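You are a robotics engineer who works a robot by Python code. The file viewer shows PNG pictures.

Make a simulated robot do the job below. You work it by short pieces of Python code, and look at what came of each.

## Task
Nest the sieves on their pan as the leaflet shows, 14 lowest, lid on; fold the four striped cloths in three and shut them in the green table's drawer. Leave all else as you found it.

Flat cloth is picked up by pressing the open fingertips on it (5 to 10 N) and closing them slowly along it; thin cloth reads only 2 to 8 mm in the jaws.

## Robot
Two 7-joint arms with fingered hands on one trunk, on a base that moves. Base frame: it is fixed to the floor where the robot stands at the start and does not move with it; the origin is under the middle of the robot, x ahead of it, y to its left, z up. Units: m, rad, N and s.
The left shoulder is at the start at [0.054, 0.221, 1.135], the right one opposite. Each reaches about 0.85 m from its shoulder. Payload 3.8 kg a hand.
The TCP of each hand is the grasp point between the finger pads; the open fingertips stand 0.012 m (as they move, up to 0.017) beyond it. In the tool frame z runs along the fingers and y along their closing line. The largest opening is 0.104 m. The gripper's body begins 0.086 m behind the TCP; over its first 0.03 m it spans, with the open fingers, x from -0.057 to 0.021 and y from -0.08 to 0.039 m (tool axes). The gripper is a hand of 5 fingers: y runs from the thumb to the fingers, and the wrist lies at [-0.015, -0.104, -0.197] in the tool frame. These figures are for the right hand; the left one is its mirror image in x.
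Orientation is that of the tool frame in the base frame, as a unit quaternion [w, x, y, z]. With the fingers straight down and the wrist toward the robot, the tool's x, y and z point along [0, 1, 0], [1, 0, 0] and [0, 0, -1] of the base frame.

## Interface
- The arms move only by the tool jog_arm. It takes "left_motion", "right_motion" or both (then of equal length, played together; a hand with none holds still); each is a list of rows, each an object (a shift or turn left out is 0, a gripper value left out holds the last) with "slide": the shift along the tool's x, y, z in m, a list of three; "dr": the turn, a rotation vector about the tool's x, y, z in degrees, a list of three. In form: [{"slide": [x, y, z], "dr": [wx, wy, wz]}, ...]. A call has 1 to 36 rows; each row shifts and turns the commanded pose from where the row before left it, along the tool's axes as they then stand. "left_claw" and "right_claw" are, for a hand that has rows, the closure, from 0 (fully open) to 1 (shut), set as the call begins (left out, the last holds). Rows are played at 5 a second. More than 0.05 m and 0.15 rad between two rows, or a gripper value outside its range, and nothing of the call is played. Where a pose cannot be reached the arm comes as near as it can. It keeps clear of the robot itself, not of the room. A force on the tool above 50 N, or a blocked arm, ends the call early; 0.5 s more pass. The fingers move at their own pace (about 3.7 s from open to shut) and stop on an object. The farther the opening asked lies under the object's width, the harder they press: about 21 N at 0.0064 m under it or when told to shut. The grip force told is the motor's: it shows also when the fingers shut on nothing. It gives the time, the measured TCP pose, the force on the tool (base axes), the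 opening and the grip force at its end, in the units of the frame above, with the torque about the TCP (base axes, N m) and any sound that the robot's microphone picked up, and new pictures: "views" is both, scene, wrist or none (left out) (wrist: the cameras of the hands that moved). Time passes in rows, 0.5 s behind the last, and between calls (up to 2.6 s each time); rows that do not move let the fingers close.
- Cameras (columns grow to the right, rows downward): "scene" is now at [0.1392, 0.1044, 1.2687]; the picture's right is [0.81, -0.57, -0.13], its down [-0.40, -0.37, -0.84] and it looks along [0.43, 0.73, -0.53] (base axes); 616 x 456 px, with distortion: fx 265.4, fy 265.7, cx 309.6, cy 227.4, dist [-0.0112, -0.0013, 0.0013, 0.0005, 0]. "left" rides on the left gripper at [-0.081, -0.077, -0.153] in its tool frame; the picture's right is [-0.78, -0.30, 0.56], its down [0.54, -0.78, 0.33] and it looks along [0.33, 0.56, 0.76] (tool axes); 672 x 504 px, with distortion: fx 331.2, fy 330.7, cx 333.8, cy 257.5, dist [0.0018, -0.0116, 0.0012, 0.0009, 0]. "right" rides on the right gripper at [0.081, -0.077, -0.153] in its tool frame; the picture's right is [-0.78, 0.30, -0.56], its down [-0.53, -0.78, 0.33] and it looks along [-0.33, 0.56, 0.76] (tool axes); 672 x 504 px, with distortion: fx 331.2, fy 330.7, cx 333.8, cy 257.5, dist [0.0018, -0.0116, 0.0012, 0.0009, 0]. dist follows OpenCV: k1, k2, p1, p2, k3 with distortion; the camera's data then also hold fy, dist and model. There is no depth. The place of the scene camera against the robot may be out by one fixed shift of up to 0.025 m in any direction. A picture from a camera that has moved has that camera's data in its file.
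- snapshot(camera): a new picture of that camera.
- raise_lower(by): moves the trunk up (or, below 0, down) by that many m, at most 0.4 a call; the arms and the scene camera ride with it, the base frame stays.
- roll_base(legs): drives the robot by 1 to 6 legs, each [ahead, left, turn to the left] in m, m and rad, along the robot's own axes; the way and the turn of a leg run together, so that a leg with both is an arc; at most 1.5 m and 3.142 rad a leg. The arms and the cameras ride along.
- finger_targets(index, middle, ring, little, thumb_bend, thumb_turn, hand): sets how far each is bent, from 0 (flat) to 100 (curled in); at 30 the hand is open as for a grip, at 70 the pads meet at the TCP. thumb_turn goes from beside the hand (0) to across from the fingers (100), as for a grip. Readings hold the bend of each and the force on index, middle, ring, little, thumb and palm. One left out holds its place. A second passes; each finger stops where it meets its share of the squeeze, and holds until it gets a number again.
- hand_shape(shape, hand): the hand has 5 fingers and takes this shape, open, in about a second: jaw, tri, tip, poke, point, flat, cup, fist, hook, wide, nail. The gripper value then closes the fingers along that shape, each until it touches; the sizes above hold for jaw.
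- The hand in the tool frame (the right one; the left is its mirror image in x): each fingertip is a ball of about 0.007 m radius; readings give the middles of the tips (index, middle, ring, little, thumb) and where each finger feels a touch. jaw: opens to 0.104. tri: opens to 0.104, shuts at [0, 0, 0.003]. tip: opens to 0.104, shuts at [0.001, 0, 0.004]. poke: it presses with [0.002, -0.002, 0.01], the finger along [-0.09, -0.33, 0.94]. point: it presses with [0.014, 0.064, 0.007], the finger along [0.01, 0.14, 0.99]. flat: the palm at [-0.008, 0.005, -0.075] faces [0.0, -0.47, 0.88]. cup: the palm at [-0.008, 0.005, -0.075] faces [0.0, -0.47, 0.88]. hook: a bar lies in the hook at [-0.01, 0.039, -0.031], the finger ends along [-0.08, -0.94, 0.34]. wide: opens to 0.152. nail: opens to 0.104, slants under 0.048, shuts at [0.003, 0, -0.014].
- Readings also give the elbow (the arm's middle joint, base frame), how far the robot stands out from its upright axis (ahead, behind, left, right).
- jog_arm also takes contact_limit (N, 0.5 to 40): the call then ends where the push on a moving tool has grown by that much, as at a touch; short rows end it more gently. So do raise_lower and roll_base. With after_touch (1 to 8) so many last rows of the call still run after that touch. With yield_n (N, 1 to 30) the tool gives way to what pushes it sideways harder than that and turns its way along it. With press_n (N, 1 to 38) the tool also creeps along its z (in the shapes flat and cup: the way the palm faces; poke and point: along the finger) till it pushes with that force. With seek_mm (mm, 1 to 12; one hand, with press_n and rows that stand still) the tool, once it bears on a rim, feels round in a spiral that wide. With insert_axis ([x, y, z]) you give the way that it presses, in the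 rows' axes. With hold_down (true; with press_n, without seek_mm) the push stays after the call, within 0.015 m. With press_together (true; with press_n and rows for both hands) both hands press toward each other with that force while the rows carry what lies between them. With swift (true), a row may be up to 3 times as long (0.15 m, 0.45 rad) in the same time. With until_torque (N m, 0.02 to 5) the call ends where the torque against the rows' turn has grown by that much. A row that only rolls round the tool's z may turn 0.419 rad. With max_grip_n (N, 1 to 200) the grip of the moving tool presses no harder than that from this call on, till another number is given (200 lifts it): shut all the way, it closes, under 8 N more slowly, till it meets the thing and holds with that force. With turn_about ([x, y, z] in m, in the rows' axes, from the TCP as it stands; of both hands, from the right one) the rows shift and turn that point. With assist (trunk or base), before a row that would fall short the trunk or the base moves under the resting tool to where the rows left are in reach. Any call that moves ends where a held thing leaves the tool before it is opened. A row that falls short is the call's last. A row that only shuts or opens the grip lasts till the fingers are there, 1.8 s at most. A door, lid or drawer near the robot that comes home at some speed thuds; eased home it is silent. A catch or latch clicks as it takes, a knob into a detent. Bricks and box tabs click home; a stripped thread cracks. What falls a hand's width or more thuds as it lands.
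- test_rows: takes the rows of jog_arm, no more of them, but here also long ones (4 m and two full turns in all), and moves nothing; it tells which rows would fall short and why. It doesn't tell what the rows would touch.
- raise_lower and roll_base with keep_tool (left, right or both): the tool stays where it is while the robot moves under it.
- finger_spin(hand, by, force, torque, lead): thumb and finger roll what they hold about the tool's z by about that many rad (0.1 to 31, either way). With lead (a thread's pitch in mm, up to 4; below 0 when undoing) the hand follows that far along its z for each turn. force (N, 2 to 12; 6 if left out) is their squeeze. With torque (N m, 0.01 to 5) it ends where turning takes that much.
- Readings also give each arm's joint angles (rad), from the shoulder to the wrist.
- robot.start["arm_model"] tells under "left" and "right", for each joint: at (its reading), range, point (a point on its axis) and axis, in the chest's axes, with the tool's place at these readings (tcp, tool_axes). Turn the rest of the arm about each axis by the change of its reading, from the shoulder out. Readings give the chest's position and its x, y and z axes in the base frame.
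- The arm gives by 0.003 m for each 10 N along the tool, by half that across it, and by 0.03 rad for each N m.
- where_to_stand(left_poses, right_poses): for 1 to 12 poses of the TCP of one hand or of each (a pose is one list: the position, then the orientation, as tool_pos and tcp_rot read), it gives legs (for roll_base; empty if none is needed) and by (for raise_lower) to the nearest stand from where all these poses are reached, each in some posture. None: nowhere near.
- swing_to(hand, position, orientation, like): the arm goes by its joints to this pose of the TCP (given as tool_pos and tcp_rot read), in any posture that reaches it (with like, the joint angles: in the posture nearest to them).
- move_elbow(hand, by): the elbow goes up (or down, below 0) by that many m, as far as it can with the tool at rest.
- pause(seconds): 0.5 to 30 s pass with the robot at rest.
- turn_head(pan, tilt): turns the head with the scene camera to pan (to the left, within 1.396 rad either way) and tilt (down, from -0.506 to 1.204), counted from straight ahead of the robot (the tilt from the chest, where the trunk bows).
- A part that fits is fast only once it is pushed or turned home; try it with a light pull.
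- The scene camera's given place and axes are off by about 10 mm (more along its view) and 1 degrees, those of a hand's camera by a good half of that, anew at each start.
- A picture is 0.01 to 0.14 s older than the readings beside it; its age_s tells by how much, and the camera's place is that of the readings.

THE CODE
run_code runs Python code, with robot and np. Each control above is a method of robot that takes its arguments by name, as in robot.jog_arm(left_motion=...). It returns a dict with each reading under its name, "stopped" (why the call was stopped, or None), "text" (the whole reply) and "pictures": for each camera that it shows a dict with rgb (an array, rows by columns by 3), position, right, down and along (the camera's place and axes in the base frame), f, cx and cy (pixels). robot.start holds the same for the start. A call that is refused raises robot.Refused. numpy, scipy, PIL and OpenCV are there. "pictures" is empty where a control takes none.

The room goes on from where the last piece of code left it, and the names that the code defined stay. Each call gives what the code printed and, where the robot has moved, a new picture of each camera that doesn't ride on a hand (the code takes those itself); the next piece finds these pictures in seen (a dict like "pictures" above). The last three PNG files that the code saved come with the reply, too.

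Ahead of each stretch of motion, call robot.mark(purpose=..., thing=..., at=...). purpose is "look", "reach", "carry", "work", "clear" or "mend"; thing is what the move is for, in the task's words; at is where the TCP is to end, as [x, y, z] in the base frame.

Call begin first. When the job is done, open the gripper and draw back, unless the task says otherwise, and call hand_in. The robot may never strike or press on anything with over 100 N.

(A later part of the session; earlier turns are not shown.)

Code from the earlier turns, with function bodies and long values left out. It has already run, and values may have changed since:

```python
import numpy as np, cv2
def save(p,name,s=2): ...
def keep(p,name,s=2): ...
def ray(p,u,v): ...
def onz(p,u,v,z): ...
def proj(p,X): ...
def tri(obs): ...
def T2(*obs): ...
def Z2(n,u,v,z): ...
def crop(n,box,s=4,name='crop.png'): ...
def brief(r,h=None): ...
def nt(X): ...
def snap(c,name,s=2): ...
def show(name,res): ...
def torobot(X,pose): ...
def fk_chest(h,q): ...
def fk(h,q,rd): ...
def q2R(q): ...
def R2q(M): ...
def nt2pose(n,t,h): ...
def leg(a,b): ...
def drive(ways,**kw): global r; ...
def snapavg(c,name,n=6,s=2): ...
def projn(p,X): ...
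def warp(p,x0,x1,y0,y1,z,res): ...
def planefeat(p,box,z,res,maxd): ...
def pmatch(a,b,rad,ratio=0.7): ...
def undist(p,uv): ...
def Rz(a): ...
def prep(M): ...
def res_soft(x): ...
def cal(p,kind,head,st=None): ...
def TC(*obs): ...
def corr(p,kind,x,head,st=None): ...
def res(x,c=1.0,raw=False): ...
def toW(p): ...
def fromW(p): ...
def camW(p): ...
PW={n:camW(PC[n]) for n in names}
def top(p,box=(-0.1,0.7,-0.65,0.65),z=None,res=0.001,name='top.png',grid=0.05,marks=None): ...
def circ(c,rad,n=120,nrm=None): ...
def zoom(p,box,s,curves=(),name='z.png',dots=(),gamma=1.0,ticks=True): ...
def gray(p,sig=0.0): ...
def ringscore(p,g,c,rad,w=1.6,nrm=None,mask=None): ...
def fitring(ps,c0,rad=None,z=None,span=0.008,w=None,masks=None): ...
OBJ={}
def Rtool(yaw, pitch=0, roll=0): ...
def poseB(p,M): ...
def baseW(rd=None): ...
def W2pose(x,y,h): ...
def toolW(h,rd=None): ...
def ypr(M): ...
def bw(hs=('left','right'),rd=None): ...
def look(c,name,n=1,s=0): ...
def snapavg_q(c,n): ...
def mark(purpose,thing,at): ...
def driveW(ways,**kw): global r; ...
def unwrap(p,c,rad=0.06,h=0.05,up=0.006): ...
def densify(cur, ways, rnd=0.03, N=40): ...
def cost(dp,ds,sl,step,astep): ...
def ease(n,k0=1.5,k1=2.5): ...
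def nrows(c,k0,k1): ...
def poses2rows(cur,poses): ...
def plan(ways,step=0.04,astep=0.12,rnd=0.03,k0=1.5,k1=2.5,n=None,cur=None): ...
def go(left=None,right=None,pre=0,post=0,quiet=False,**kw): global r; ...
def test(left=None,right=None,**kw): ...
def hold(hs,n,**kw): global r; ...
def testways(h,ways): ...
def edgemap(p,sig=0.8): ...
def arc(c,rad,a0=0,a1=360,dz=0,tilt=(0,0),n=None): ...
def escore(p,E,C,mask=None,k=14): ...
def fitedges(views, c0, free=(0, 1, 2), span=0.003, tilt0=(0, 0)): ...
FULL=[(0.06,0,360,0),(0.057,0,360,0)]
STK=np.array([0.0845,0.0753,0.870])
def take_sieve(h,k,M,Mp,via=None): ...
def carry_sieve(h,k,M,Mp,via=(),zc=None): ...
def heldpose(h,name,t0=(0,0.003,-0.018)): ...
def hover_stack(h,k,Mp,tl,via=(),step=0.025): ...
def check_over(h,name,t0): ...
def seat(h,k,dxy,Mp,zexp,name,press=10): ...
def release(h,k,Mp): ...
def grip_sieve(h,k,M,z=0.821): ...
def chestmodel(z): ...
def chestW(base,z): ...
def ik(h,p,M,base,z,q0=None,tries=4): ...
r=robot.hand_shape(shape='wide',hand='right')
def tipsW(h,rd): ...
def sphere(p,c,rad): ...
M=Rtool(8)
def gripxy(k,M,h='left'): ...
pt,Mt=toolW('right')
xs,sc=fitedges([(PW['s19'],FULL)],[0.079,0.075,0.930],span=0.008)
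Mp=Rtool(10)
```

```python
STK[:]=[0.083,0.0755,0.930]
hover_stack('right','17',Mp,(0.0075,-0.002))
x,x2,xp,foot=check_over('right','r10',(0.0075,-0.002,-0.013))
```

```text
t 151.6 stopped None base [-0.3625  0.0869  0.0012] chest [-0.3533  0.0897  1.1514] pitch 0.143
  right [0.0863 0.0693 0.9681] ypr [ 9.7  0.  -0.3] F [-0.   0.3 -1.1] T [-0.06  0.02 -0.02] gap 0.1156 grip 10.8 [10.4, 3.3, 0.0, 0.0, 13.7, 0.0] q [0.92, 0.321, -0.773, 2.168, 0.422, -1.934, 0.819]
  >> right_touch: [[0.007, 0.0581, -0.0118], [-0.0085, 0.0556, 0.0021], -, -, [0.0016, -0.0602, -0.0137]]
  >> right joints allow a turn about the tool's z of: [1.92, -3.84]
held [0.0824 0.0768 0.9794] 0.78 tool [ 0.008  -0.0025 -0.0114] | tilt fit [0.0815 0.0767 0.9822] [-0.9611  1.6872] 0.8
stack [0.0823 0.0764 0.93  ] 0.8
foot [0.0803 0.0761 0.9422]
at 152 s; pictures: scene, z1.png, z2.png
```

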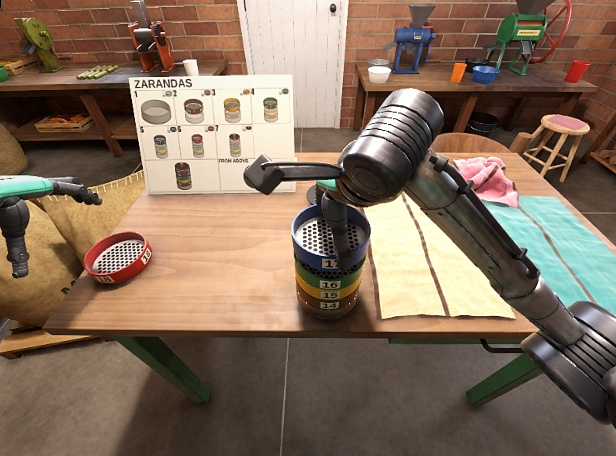

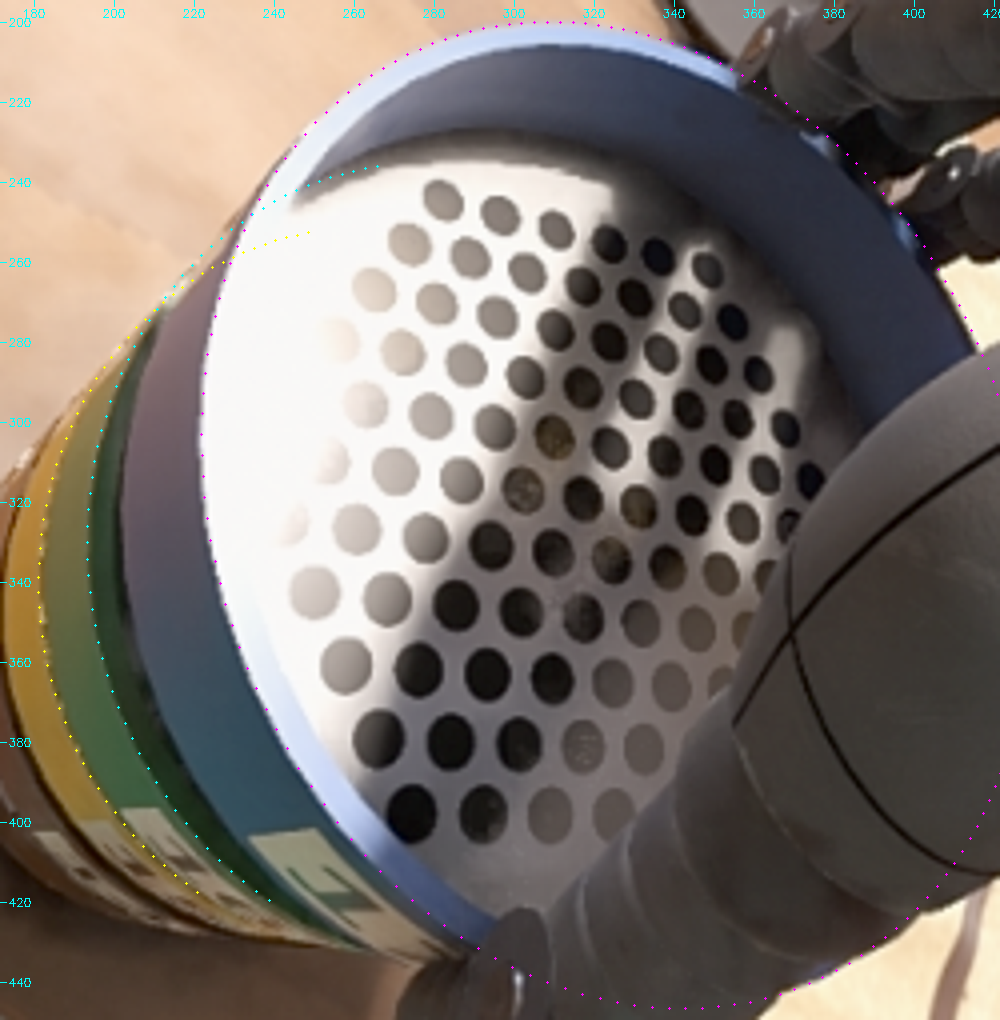

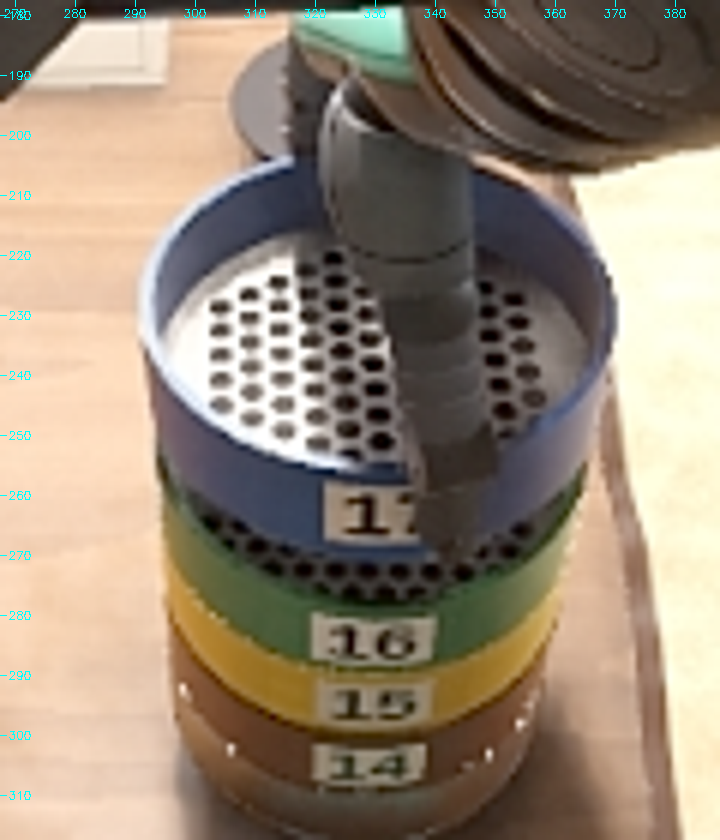

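```python
Mp=Rtool(8)
seat('right','17',[0.0012,0.0],Mp,0.946,'r11')
```

```text
t 153.9 stopped stopped in row 9 (right hand): the force on the tool changed by as much as was asked; the commanded pose now lies on the row's line, as far along as the tool got base [-0.3625  0.087   0.0012] chest [-0.3535  0.09    1.1514] pitch 0.143
  right [0.0874 0.0698 0.9467] ypr [8.4 0.3 0.2] F [0.1 0.2 0.7] T [ 0.02 -0.11  0.01] gap 0.1159 grip 11.1 [10.8, 3.8, 0.1, 0.0, 13.6, 0.0] q [0.869, 0.342, -0.796, 2.169, 0.375, -1.885, 0.841]
  >> right_touch: [[0.007, 0.0577, -0.0123], [-0.0088, 0.0575, 0.0025], -, -, [0.0002, -0.0597, -0.0146]]
  >> right joints allow a turn about the tool's z of: [2.269, -4.014]
  >> stopped in row 9 (right hand): the force on the tool changed by as much as was asked; the commanded pose now lies on the row's line, as far along as the tool got
touch at 0.9467 expected 0.946
t 155.3 stopped None base [-0.3625  0.087   0.0012] chest [-0.3545  0.0897  1.1515] pitch 0.142
  right [0.0872 0.07   0.9448] ypr [8.4 1.1 0.3] F [-1.2 -0.7  7.4] T [ 0.07 -0.54 -0.05] gap 0.1159 grip 11.0 [11.8, 3.8, 0.1, 0.1, 13.6, 0.0] q [0.86, 0.349, -0.801, 2.175, 0.363, -1.869, 0.845]
  >> left_mean force: [-0.49, -0.3, -0.22]
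  >> right_mean force: [0.58, 0.31, 5.19]
  >> right_touch: [[0.0061, 0.0586, -0.0126], [-0.0098, 0.057, 0.002], -, -, [0.0005, -0.0591, -0.0145]]
  >> right joints allow a turn about the tool's z of: [2.269, -4.014]
at 155 s; pictures: scene, z1.png, z2.png
```

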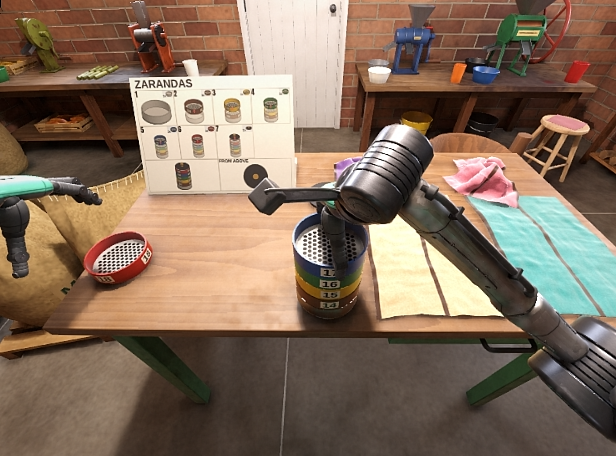

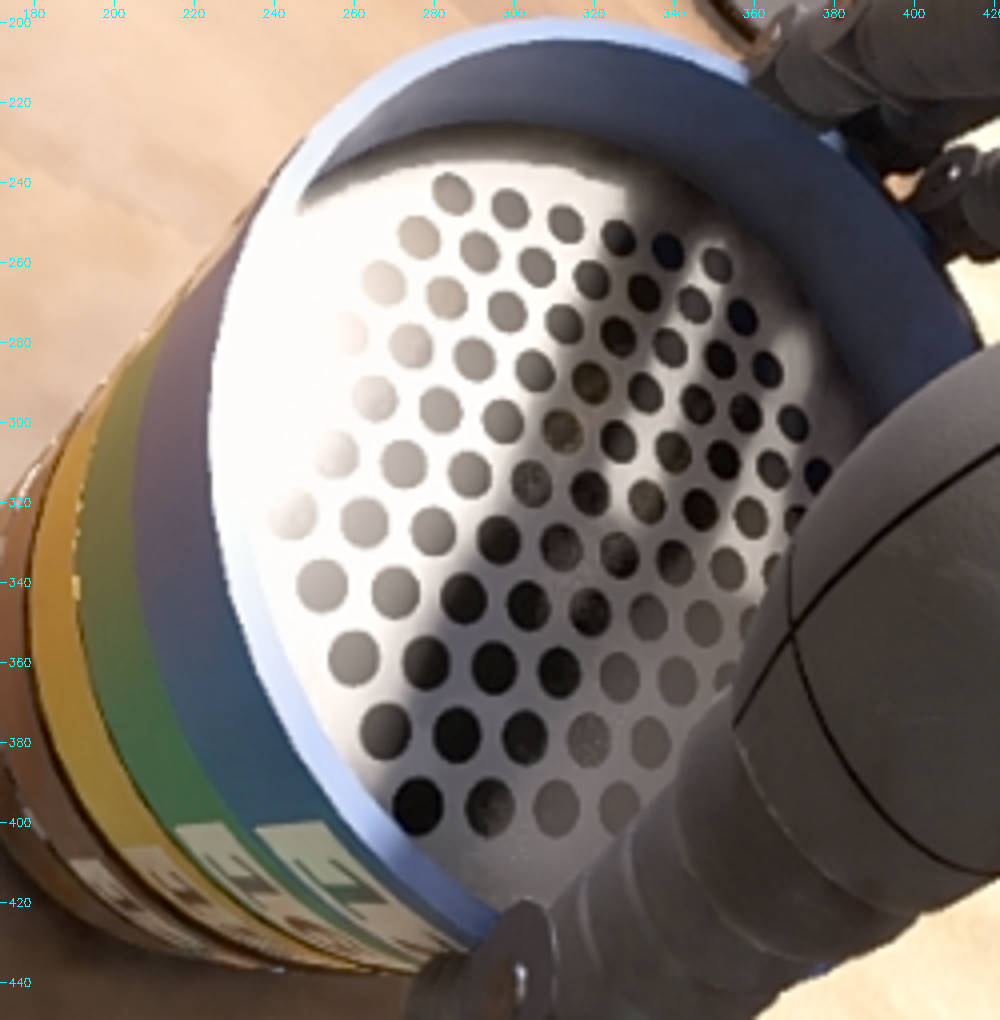

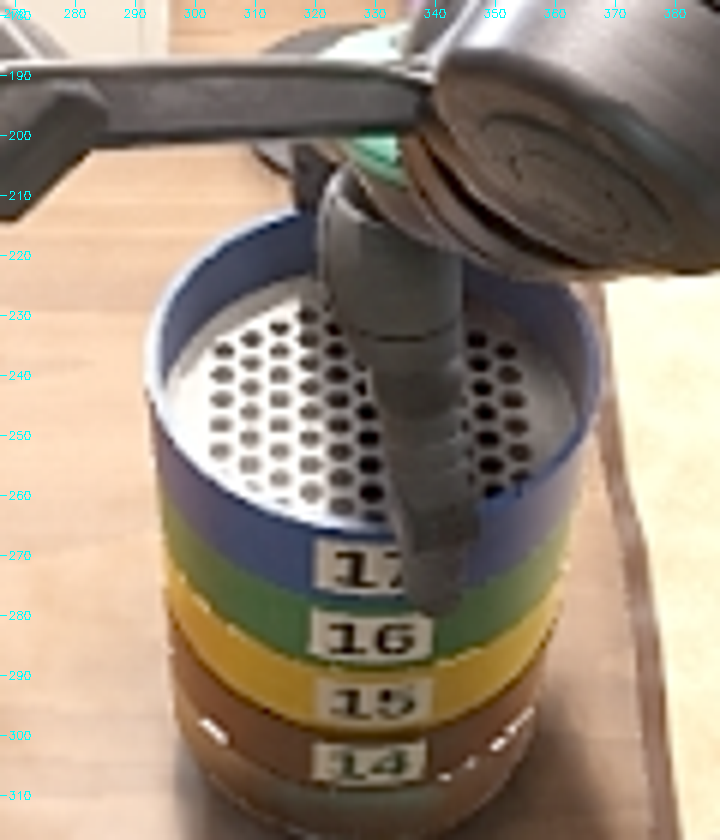

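```python
pt=release('right','17',Mp); STK[:]=[0.0855,0.0757,0.960]
M=Rtool(-12); g=gripxy('18',M,'left'); mark('reach','sieve 18',[*g,0.821])
go(right=[([*pt[:2],1.005],Mp),([0.17,-0.06,1.005],Rtool(12)),([0.27,-0.10,0.94],Rtool(15))],left=[([*g,0.92],M),([*g,0.875],M)],rnd=0.04)
look('left','l24',3,0); look('right','r12',3,2)
x,sc=fitedges([(PW['l24'],[(0.06,-200,40,0),(0.057,-200,40,0)])],OBJ['18']); print('18',x,sc)
zoom(PW['l24'],(0,0,672,504),2,[arc(x[:3],0.06)],name='z1.png',gamma=0.8);
```

```text
0.138 [0.1, 0.0, 0.0, 0.1, 0.0, 0.1]
t 159.0 stopped None base [-0.3625  0.087   0.0012] chest [-0.3531  0.0895  1.1509] pitch 0.143
  left [0.1513 0.5204 0.8744] ypr [-11.9  -0.2   0. ] F [ 0.4  0.2 -0.1] T [-0.03  0.04 -0.02] gap 0.1397 grip 0.0 [0.1, 0.0, 0.0, 0.0, 0.0, 0.0] q [0.253, 1.025, 0.086, 1.733, 1.121, -1.197, -0.115]
  right [ 0.2703 -0.1     0.9395] ypr [14.8  0.1 -0.2] F [-0.6  0.3  0.1] T [-0.05 -0.08 -0.04] gap 0.1418 grip 0.1 [0.1, 0.0, 0.1, 0.0, 0.0, 0.1] q [1.054, 0.583, -0.614, 1.545, 0.773, -1.398, 0.262]
  >> left joints allow a turn about the tool's z of: [2.618, -3.142]
  >> right joints allow a turn about the tool's z of: [1.396, -1.396]
18 [0.15   0.5207 0.8423 0.     0.    ] 0.8502260715242722
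at 159 s; pictures: scene, r12.png, z1.png
```

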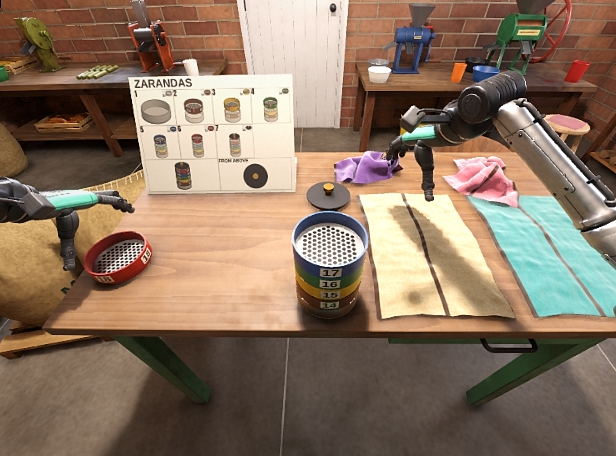

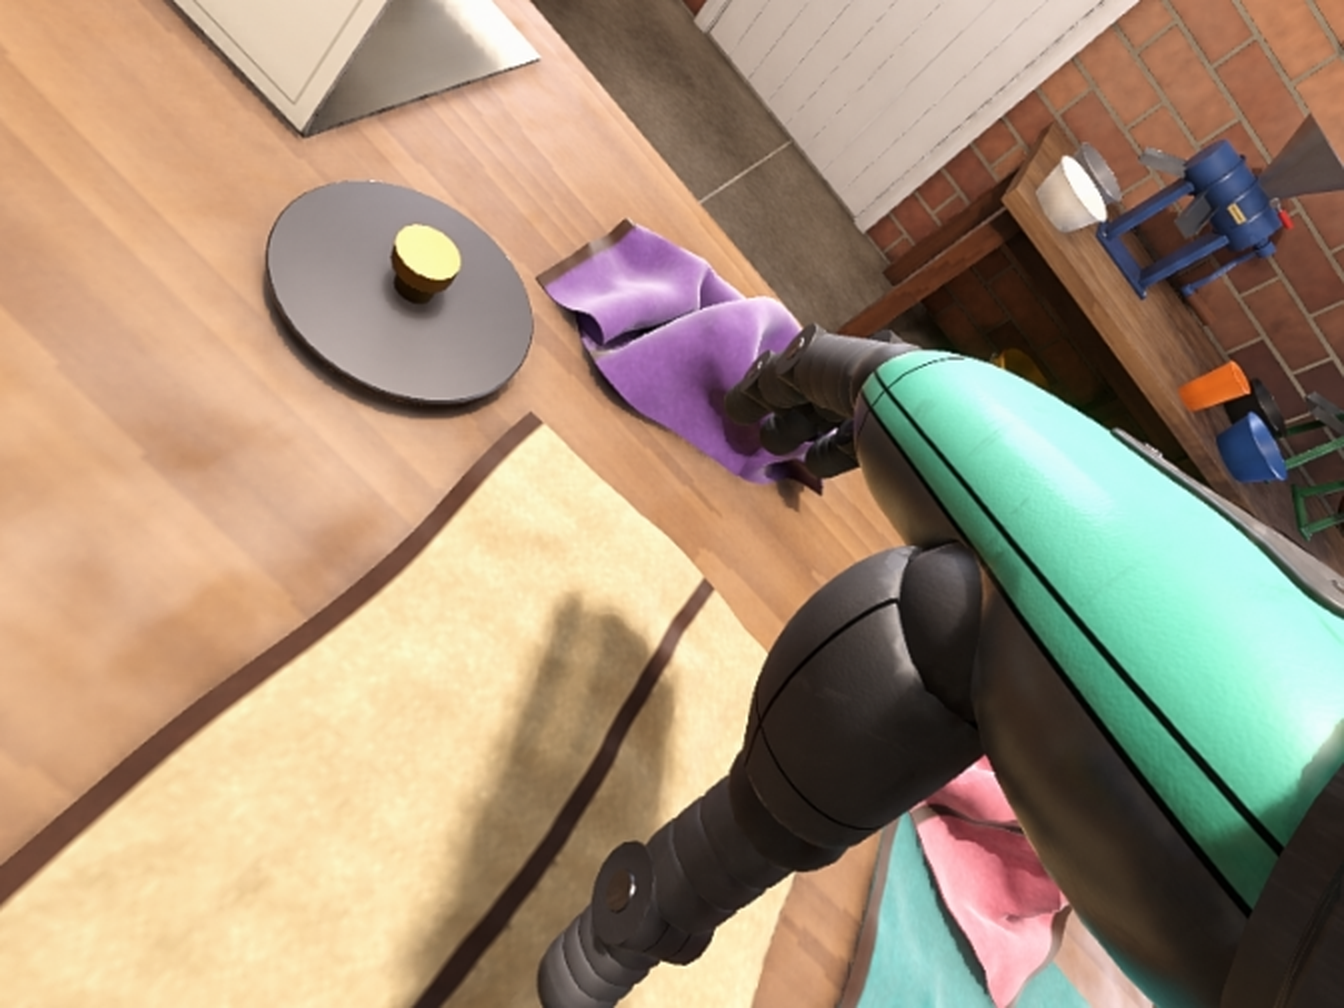

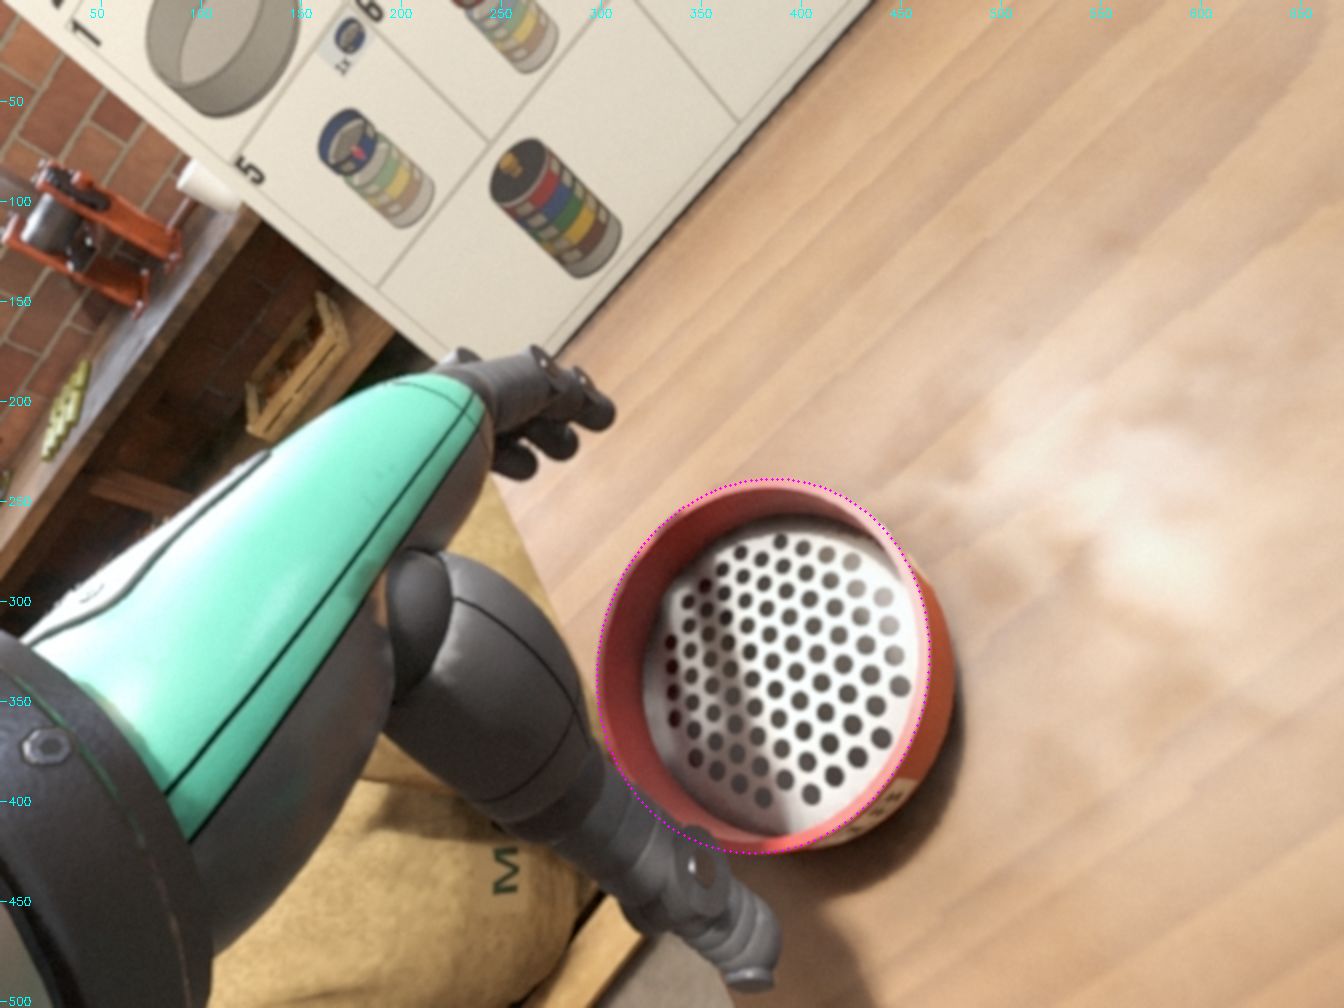

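```python
OBJ['18']=np.array([0.150,0.5207,0.8423])
grip_sieve('left','18',M,z=0.8205)
pt,Mt=toolW('left'); mark('carry','sieve 18',[*STK[:2],0.973])
go(left=[(pt+[0,0,0.025],M)],step=0.009)
x,x2=heldpose('left','l25',(0,0.001,-0.018))
Mp=Rtool(-10)
testways('left',[([0.13,0.3,0.92],M),([0.10,0.24,1.018],Mp),([0.086,0.077,1.018],Mp),([0.086,0.077,0.97],Mp)])
```

```text
t 162.5 stopped None base [-0.3625  0.087   0.0012] chest [-0.3533  0.0893  1.1509] pitch 0.143
  left [0.1515 0.5194 0.8213] ypr [-11.9   0.3   0.2] F [0.2 0.  2.6] T [-0.02  0.04 -0.01] gap 0.1159 grip 11.2 [10.7, 2.4, 0.0, 0.0, 13.4, 0.0] q [0.199, 0.963, 0.052, 1.682, 1.072, -1.089, -0.164]
  >> left_mean force: [-0.27, -0.28, 2.07]
  >> left_touch: [[-0.0061, 0.0586, -0.0133], [0.0091, 0.059, 0.001], -, -, [-0.0015, -0.0587, -0.014]]
  >> right_mean force: [0.42, -0.05, 0.24]
  >> left joints allow a turn about the tool's z of: [1.92, -1.92]
[[-0.006, 0.0658, -0.0011], [0.0107, 0.0644, 0.0008], [0.0267, 0.0582, 0.0002], [0.0432, 0.0566, -0.019], [-0.0015, -0.0644, -0.0026]]
t 163.9 stopped None base [-0.3625  0.087   0.0012] chest [-0.3528  0.0897  1.1509] pitch 0.143
  left [0.1512 0.5191 0.8449] ypr [-12.4  -0.    0. ] F [ 0.4  0.1 -1.7] T [-0.02  0.05 -0.02] gap 0.1163 grip 10.4 [10.5, 2.9, 0.0, 0.1, 13.5, 0.0] q [0.22, 0.991, 0.068, 1.709, 1.1, -1.14, -0.15]
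  >> left_touch: [[-0.0071, 0.0593, -0.012], [0.0086, 0.0574, 0.0002], -, -, [-0.0008, -0.0585, -0.011]]
  >> left joints allow a turn about the tool's z of: [2.094, -1.745]
held [0.1515 0.5188 0.8639] 0.79 tool [-0.0003  0.0003 -0.019 ] | tilt fit [0.1503 0.5188 0.8667] [3.443  1.9285] 0.81
left every row is in reach
left fingertips at the last pose, as now bent (base frame): [[0.805, 0.574, 0.973], [0.81, 0.558, 0.971], [0.816, 0.542, 0.971], [0.819, 0.526, 0.99], [0.936, 0.581, 0.974]]
at 164 s; pictures: scene
```

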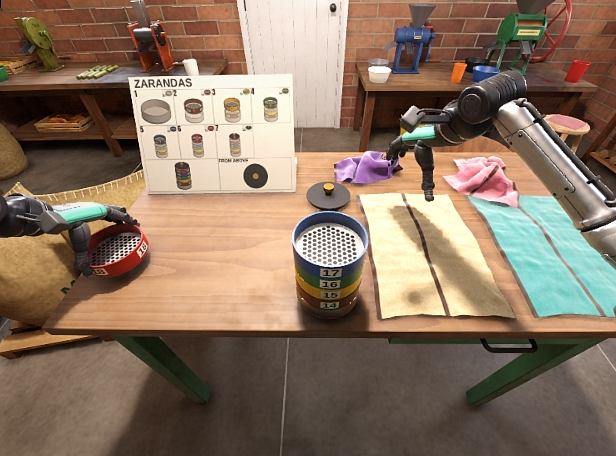

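```python
tgt=STK[:2]-(Mp@np.array([-0.0005,0.0003,0]))[:2]
go(left=[([0.15,0.49,0.875],M),([0.13,0.33,0.92],M),([0.105,0.24,1.018],Mp),([*tgt,1.018],Mp),([*tgt,0.998],Mp)],step=0.027,rnd=0.04,k0=2)
x,x2,xp,foot=check_over('left','l26',(-0.001,0,-0.019))
```

```text
t 168.5 stopped None base [-0.3625  0.087   0.0012] chest [-0.3529  0.0897  1.1515] pitch 0.143
  left [0.0875 0.0762 0.9997] ypr [-9.8 -0.2 -0.3] F [ 0.4  0.2 -1.4] T [-0.01  0.07 -0.02] gap 0.1159 grip 10.4 [10.4, 3.4, 0.0, 0.1, 13.7, 0.0] q [1.332, 0.412, -1.066, 2.079, 0.761, -1.817, 1.136]
  >> left_touch: [[-0.0067, 0.0585, -0.0115], [0.0094, 0.057, 0.002], -, -, [-0.0014, -0.0596, -0.0131]]
  >> left joints allow a turn about the tool's z of: [3.84, -2.443]
held [0.0872 0.0755 1.0187] 0.75 tool [-0.0008 -0.0002 -0.019 ] | tilt fit [0.0863 0.0755 1.0205] [0.2837 1.4525] 0.76
stack [0.0876 0.077  0.96  ] 0.71
foot [0.0853 0.0757 0.9805]
at 168 s; pictures: scene, z1.png, z2.png
```

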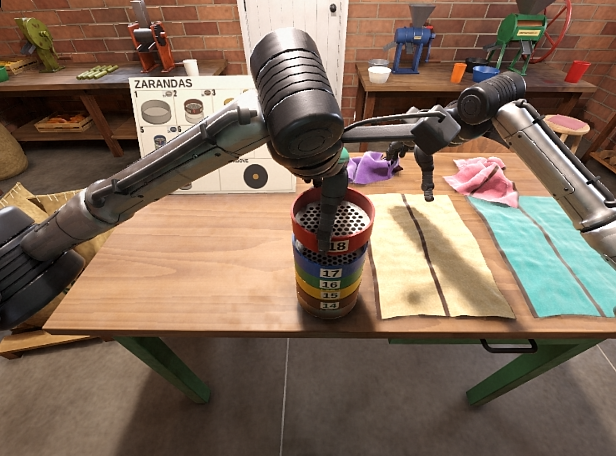

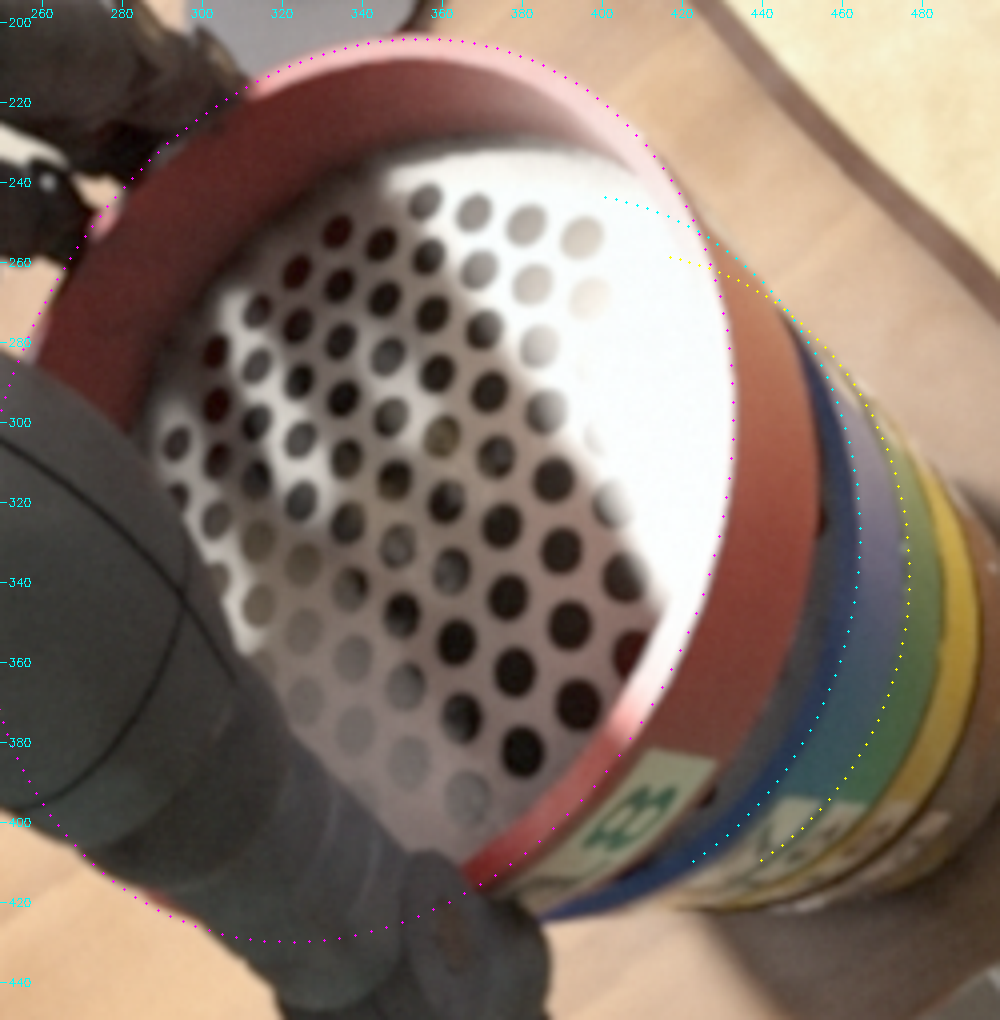

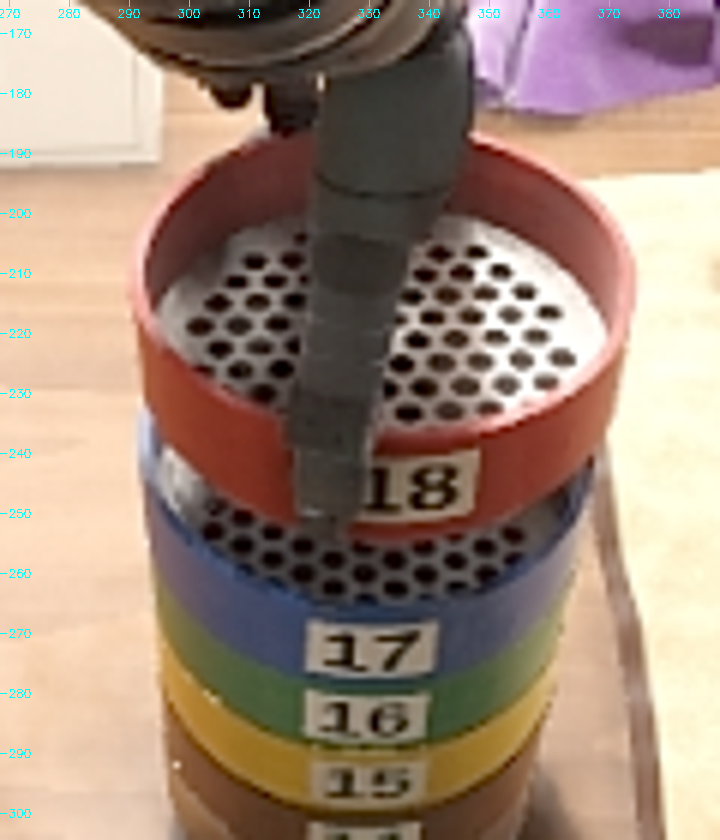

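```python
Mp=Rtool(-16)
seat('left','18',[0.001,0.0014],Mp,0.973,'l27')
```

```text
t 171.3 stopped stopped in row 11 (left hand): the force on the tool changed by as much as was asked; the commanded pose now lies on the row's line, as far along as the tool got base [-0.3625  0.087   0.0012] chest [-0.3533  0.0895  1.1515] pitch 0.142
  left [0.0892 0.0775 0.9729] ypr [-15.8   0.3   0. ] F [0.9 0.2 0.9] T [-0.07 -0.04 -0.02] gap 0.1149 grip 10.0 [11.2, 3.0, 0.0, 0.0, 13.3, 0.0] q [1.272, 0.468, -1.087, 2.101, 0.738, -1.7, 1.038]
  >> left_touch: [[-0.0073, 0.0577, -0.0118], [0.0088, 0.0579, 0.0024], -, -, [-0.0013, -0.0601, -0.0144]]
  >> left joints allow a turn about the tool's z of: [3.84, -2.094]
  >> stopped in row 11 (left hand): the force on the tool changed by as much as was asked; the commanded pose now lies on the row's line, as far along as the tool got
touch at 0.9729 expected 0.973
t 172.4 stopped None base [-0.3625  0.087   0.0012] chest [-0.3542  0.0898  1.1515] pitch 0.142
  left [0.089  0.0769 0.9719] ypr [-15.8   0.9  -0.2] F [0.3 0.7 7.5] T [-0.15 -0.23 -0.01] gap 0.1146 grip 11.4 [12.6, 2.9, 0.0, 0.1, 14.1, 0.0] q [1.265, 0.471, -1.091, 2.107, 0.724, -1.691, 1.042]
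  >> left_mean force: [-0.52, -0.86, 5.36]
  >> left_touch: [[-0.0073, 0.0577, -0.0118], [0.0093, 0.0579, 0.002], -, -, [-0.0011, -0.0601, -0.0144]]
  >> right_mean force: [0.05, -0.01, 0.16]
  >> left joints allow a turn about the tool's z of: [3.84, -2.443]
at 172 s; pictures: scene, z1.png, z2.png
```

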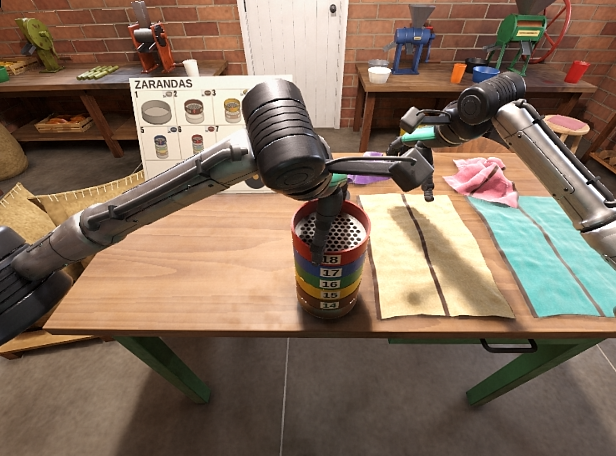

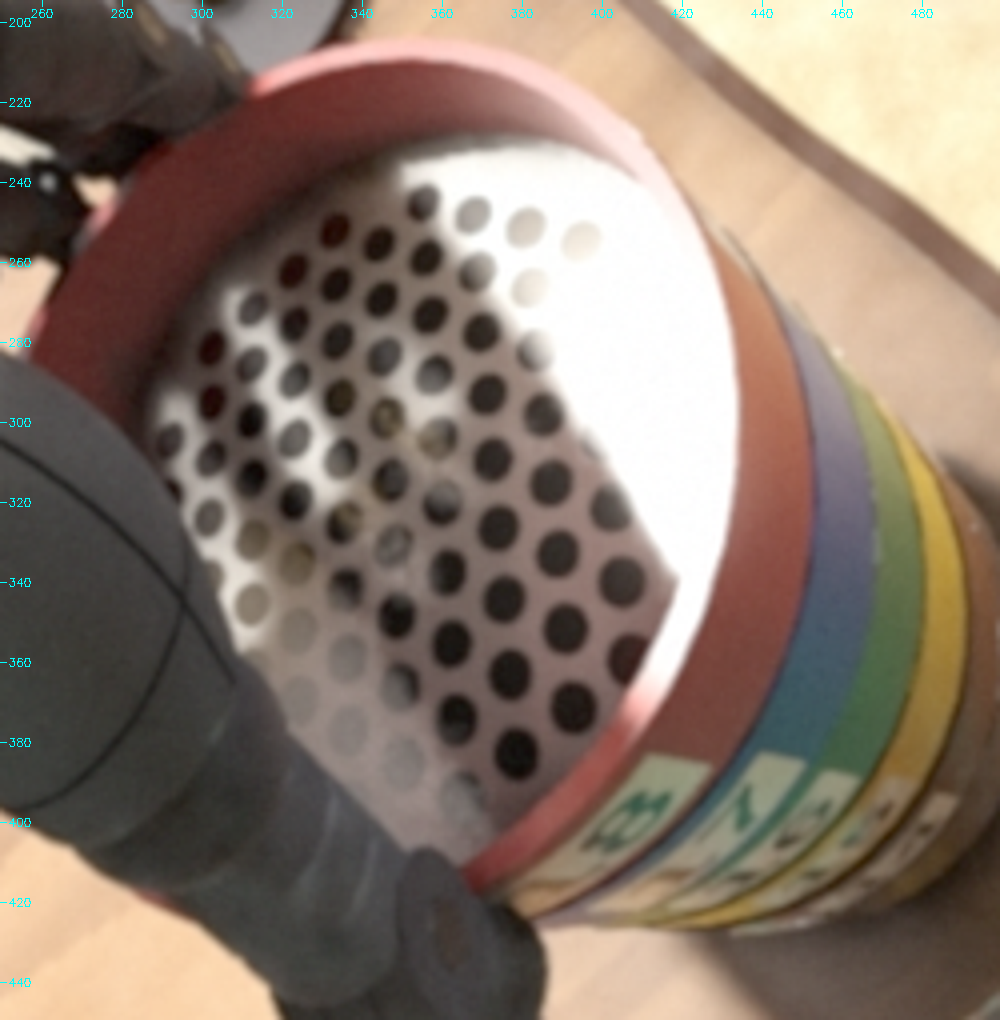

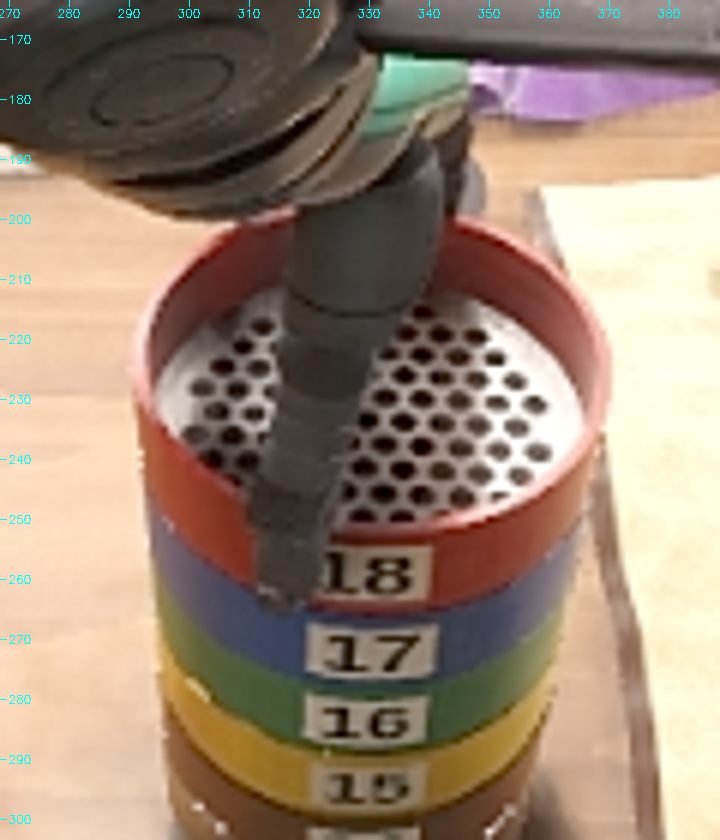

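```python
pt=release('left','18',Mp); STK[:]=[0.083,0.0764,0.990]
go(left=[([*pt[:2],1.035],Mp),([0.11,0.25,1.035],Rtool(-12)),([0.12,0.42,1.02],Rtool(-10))],rnd=0.04)
vs=['r12','r7']
x,sc=fitedges([(PW[n],[(0.06,0,360,0)]) for n in vs],[0.385,0.063,0.816],span=0.008); print('disc',x,sc)
for rk in (0.013,0.014,0.015):
    k,sc=fitedges([(PW[n],[(rk,0,360,0)]) for n in vs],[*x[:2],0.845],span=0.006); print('knob',rk,k,sc)
k,sc=fitedges([(PW[n],[(0.014,0,360,0)]) for n in vs],[*x[:2],0.845],span=0.006)
zoom(PW['r7'],(65,0,235,120),6,[arc(x[:3],0.06),arc(k[:3],0.014),arc(k[:3],0.014,dz=-0.01),arc(x[:3],0.008)],name='z1.png',gamma=0.7)
zoom(PW['l7'],(400,0,530,60),7,name='z2.png',gamma=0.5)
for b in [(-0.356,0.09,0),(-0.32,0.09,0),(-0.33,0.07,0.2),(-0.34,0.07,0.25)]:
    print(b,[ik('right',[0.385,0.063,0.835],Rtool(yw,pt_),b,1.15)[:2] for yw,pt_ in ((15,0),(15,12))],ik('right',[0.083,0.076,1.05],Rtool(30),b,1.15)[:2])
```

```text
0.1414 [0.0, 0.0, 0.1, 0.1, 0.1, 0.0]
t 176.4 stopped None base [-0.3625  0.0869  0.0012] chest [-0.3535  0.0894  1.1519] pitch 0.142
  left [0.1219 0.4204 1.0207] ypr [-10.3  -0.3  -0.2] F [0.7 0.  0. ] T [ 0.    0.09 -0.02] gap 0.1408 grip 0.0 [0.0, 0.0, 0.0, 0.0, 0.0, 0.1] q [0.89, 1.429, -0.48, 2.053, 1.367, -1.262, 0.389]
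  >> left joints allow a turn about the tool's z of: [3.142, -2.793]
disc [0.3789 0.0616 0.8122 0.     0.    ] 0.8026366478454543
knob 0.013 [0.3774 0.0605 0.8397 0.     0.    ] 0.7725555354453048
knob 0.014 [0.3797 0.0632 0.8373 0.     0.    ] 0.974905555806308
knob 0.015 [0.3796 0.063  0.8366 0.     0.    ] 0.9331346834131591
(-0.356, 0.09, 0) [(0.0, array([ 1.43, -0.14, -0.88,  0.27,  0.74, -0.83,  0.11])), (0.0, array([ 1.1 ,  0.01, -0.62,  0.85,  0.32, -0.84,  0.25]))] (0.0, array([ 1.09,  0.28, -0.62,  2.14,  0.76, -1.97,  0.56]))
(-0.32, 0.09, 0) [(0.0, array([ 1.17,  0.04, -0.72,  0.86,  0.46, -1.08,  0.27])), (0.0, array([ 1.06,  0.2 , -0.86,  1.13,  0.4 , -0.92,  0.47]))] (0.0, array([ 1.12,  0.35, -0.68,  2.26,  0.85, -1.98,  0.7 ]))
(-0.33, 0.07, 0.2) [(0.0, array([ 0.98,  0.18, -0.45,  1.11,  0.3 , -1.21,  0.27])), (0.0, array([ 0.82,  0.23, -0.44,  1.32,  0.2 , -1.04,  0.34]))] (0.0, array([ 1.13,  0.57, -0.63,  2.35,  0.93, -1.98,  0.85]))
(-0.34, 0.07, 0.25) [(0.0, array([ 0.99,  0.26, -0.47,  1.12,  0.35, -1.2 ,  0.3 ])), (0.0, array([ 0.84,  0.34, -0.49,  1.33,  0.26, -1.03,  0.41]))] (0.0, array([ 1.1 ,  0.62, -0.58,  2.36,  0.94, -1.98,  0.84]))
at 176 s; pictures: scene, z1.png, z2.png
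```

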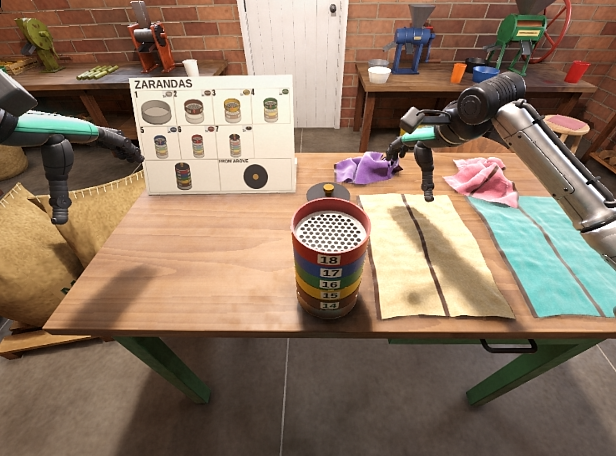

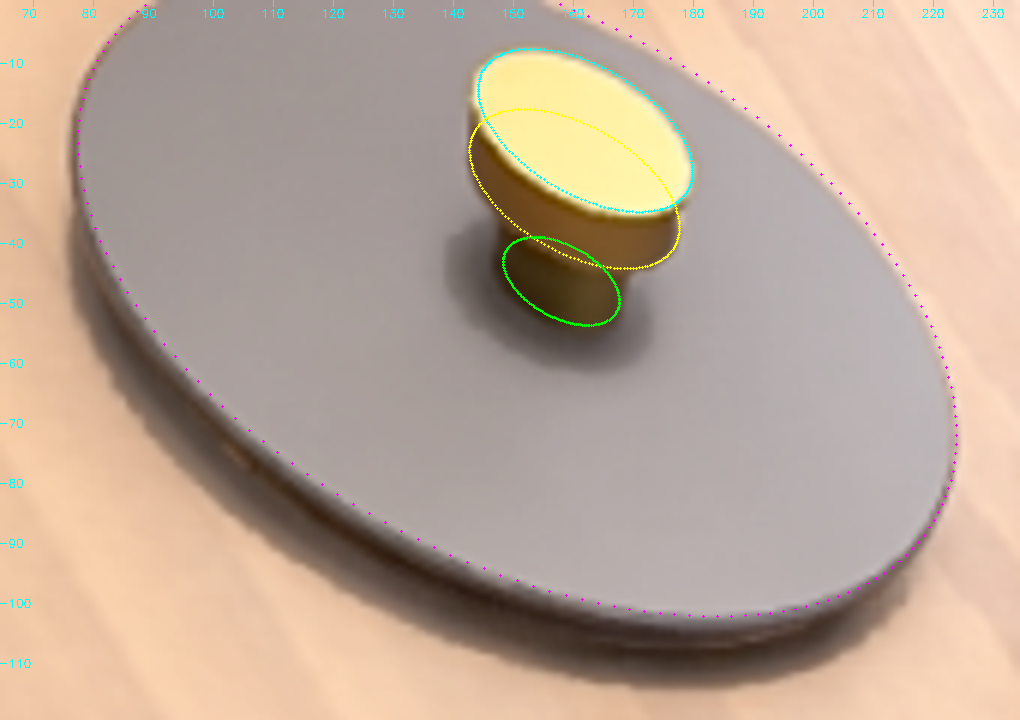

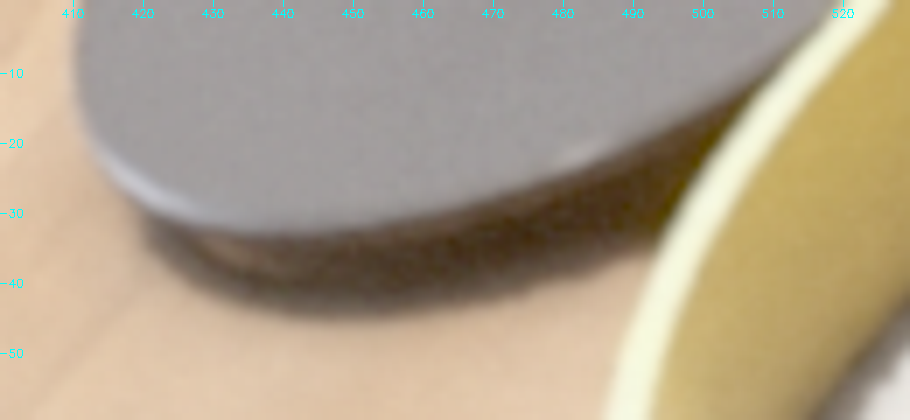

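```python
def segd(a,b,c0,c1):
    t=np.linspace(0,1,30)[:,None]; A=a+(b-a)*t; B=c0+(c1-c0)*t; return np.linalg.norm(A[:,None]-B[None],axis=2).min()
def cyl_d(Pts,c=(0.084,0.076),rad=0.06,top=1.02):
    Pts=np.atleast_2d(Pts); dr=np.maximum(np.hypot(Pts[:,0]-c[0],Pts[:,1]-c[1])-rad,0); dz=np.maximum(Pts[:,2]-top,0); return np.hypot(dr,dz).min()
def armclear(h,p,M,base,z,q0=None,top=1.02):
    e,q,el=ik(h,p,M,base,z,q0); c,C=chestW(np.array(base,float),z); pts=fk_chest(h,q)[2]@C.T+c; t=np.linspace(0,1,30)[:,None]
    cam=np.array(p)+M@np.array([0.081 if h=='right' else -0.081,-0.077,-0.153])
    return dict(err=e,q=q,elbow=el,fore=round(cyl_d(pts[3]+(pts[5]-pts[3])*t,top=top)-0.04,3),wrist=round(cyl_d(pts[5]+(np.array(p)-pts[5])*t,top=top)-0.05,3),cam=round(cyl_d(cam,top=top)-0.025,3))
LID=np.array([0.3797,0.063,0.8373]); M=Rtool(30)
print(armclear('right',[*LID[:2],0.832],M,(-0.32,0.07,0.05),1.15,top=0.99))
g=LID[:2]-(M@np.array([0.003,-0.004,0]))[:2]
mark('reach','lid',[*g,0.832])
r=robot.hand_shape(shape='tri',hand='right')
driveW([(-0.325,0.07,0.05)]); bw()
test(right=[([*g,0.90],M),([*g,0.83],M)])
```

```text
{'err': 0.0, 'q': array([ 1.15,  0.1 , -0.7 ,  0.89,  0.64, -1.07, -0.02]), 'elbow': array([ 0.001, -0.146,  1.007]), 'fore': np.float64(0.067), 'wrist': np.float64(0.122), 'cam': np.float64(0.104)}
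t 179.0 stopped None base [-0.3281  0.0697  0.0482] chest [-0.3168  0.0736  1.1518] pitch 0.142
  left [0.1422 0.427  1.0205] ypr [-7.6 -0.2 -0.1] F [ 0.6  0.2 -0.2] T [-0.03  0.06 -0.02] gap 0.1408 grip 0.0 [0.0, 0.1, 0.0, 0.0, 0.0, 0.0] q [0.89, 1.428, -0.482, 2.053, 1.365, -1.264, 0.391]
  right [ 0.3156 -0.0852  0.9402] ypr [17.6  0.1 -0.2] F [-0.2 -0.1  0.4] T [ 0.02 -0.01  0.  ] gap 0.0962 grip 0.0 [0.0, 0.0, 0.0, 0.0, 0.0, 0.0] q [1.051, 0.583, -0.616, 1.545, 0.771, -1.396, 0.262]
8 rows: every row is in reach
right fingertips at the last pose, as now bent (base frame): [[0.546, 0.462, 0.827], [0.533, 0.474, 0.826], [0.568, 0.533, 0.885], [0.561, 0.542, 0.892], [0.623, 0.553, 0.829]]
at 179 s; pictures: scene
```

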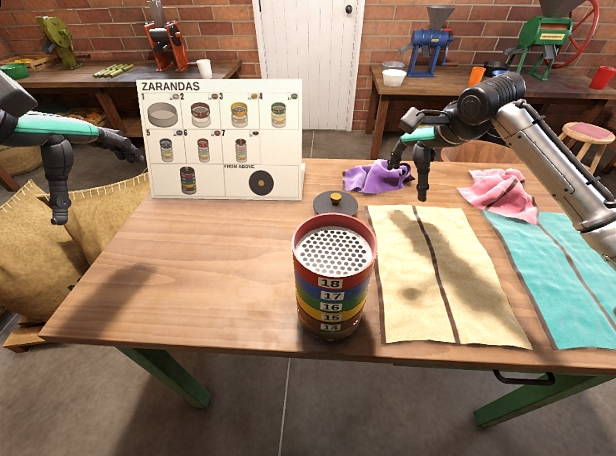

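```python
go(right=[([*g,0.905],M),([*g,0.865],M)],rnd=0.04,right_claw=0.5,step=0.025)
print(r['right_fingertips'],toW(r['right_elbow']))
look('right','r13',3,0)
k,sc=fitedges([(PW['r13'],[(0.014,0,360,0)])],LID,free=(0,1),span=0.006); print('knob',k,sc)
x,sc=fitedges([(PW['r13'],[(0.06,20,220,0)])],[*LID[:2],0.8122],free=(0,1),span=0.005); print('disc',x,sc)
zoom(PW['r13'],(170,200,450,480),3,[arc(k[:3],0.014),arc(x[:3],0.06)],name='z1.png',gamma=0.7);
```

```text
t 183.7 stopped None base [-0.3282  0.0697  0.0482] chest [-0.3161  0.0739  1.1517] pitch 0.142
  right [0.3847 0.0626 0.8647] ypr [30.   0.  -0.1] F [-0.1  0.   0.4] T [-0.02  0.01  0.01] gap 0.052 grip 0.0 [0.1, 0.0, 0.1, 0.1, 0.1, 0.0] q [1.244, 0.11, -0.757, 0.836, 0.728, -1.08, -0.021]
  >> right joints allow a turn about the tool's z of: [1.047, -0.349]
[[0.0096, 0.0326, 0.0034], [-0.0094, 0.0329, 0.0043], [-0.0252, -0.0068, -0.0549], [-0.0375, -0.0077, -0.0617], [-0.0001, -0.0343, 0.0034]] [ 0.0046 -0.1431  1.0339]
knob [0.3758 0.0607 0.8373 0.     0.    ] 0.9610467791450633
disc [0.375  0.0607 0.8122 0.     0.    ] 0.9271164733285768
at 184 s; pictures: scene, z1.png
```

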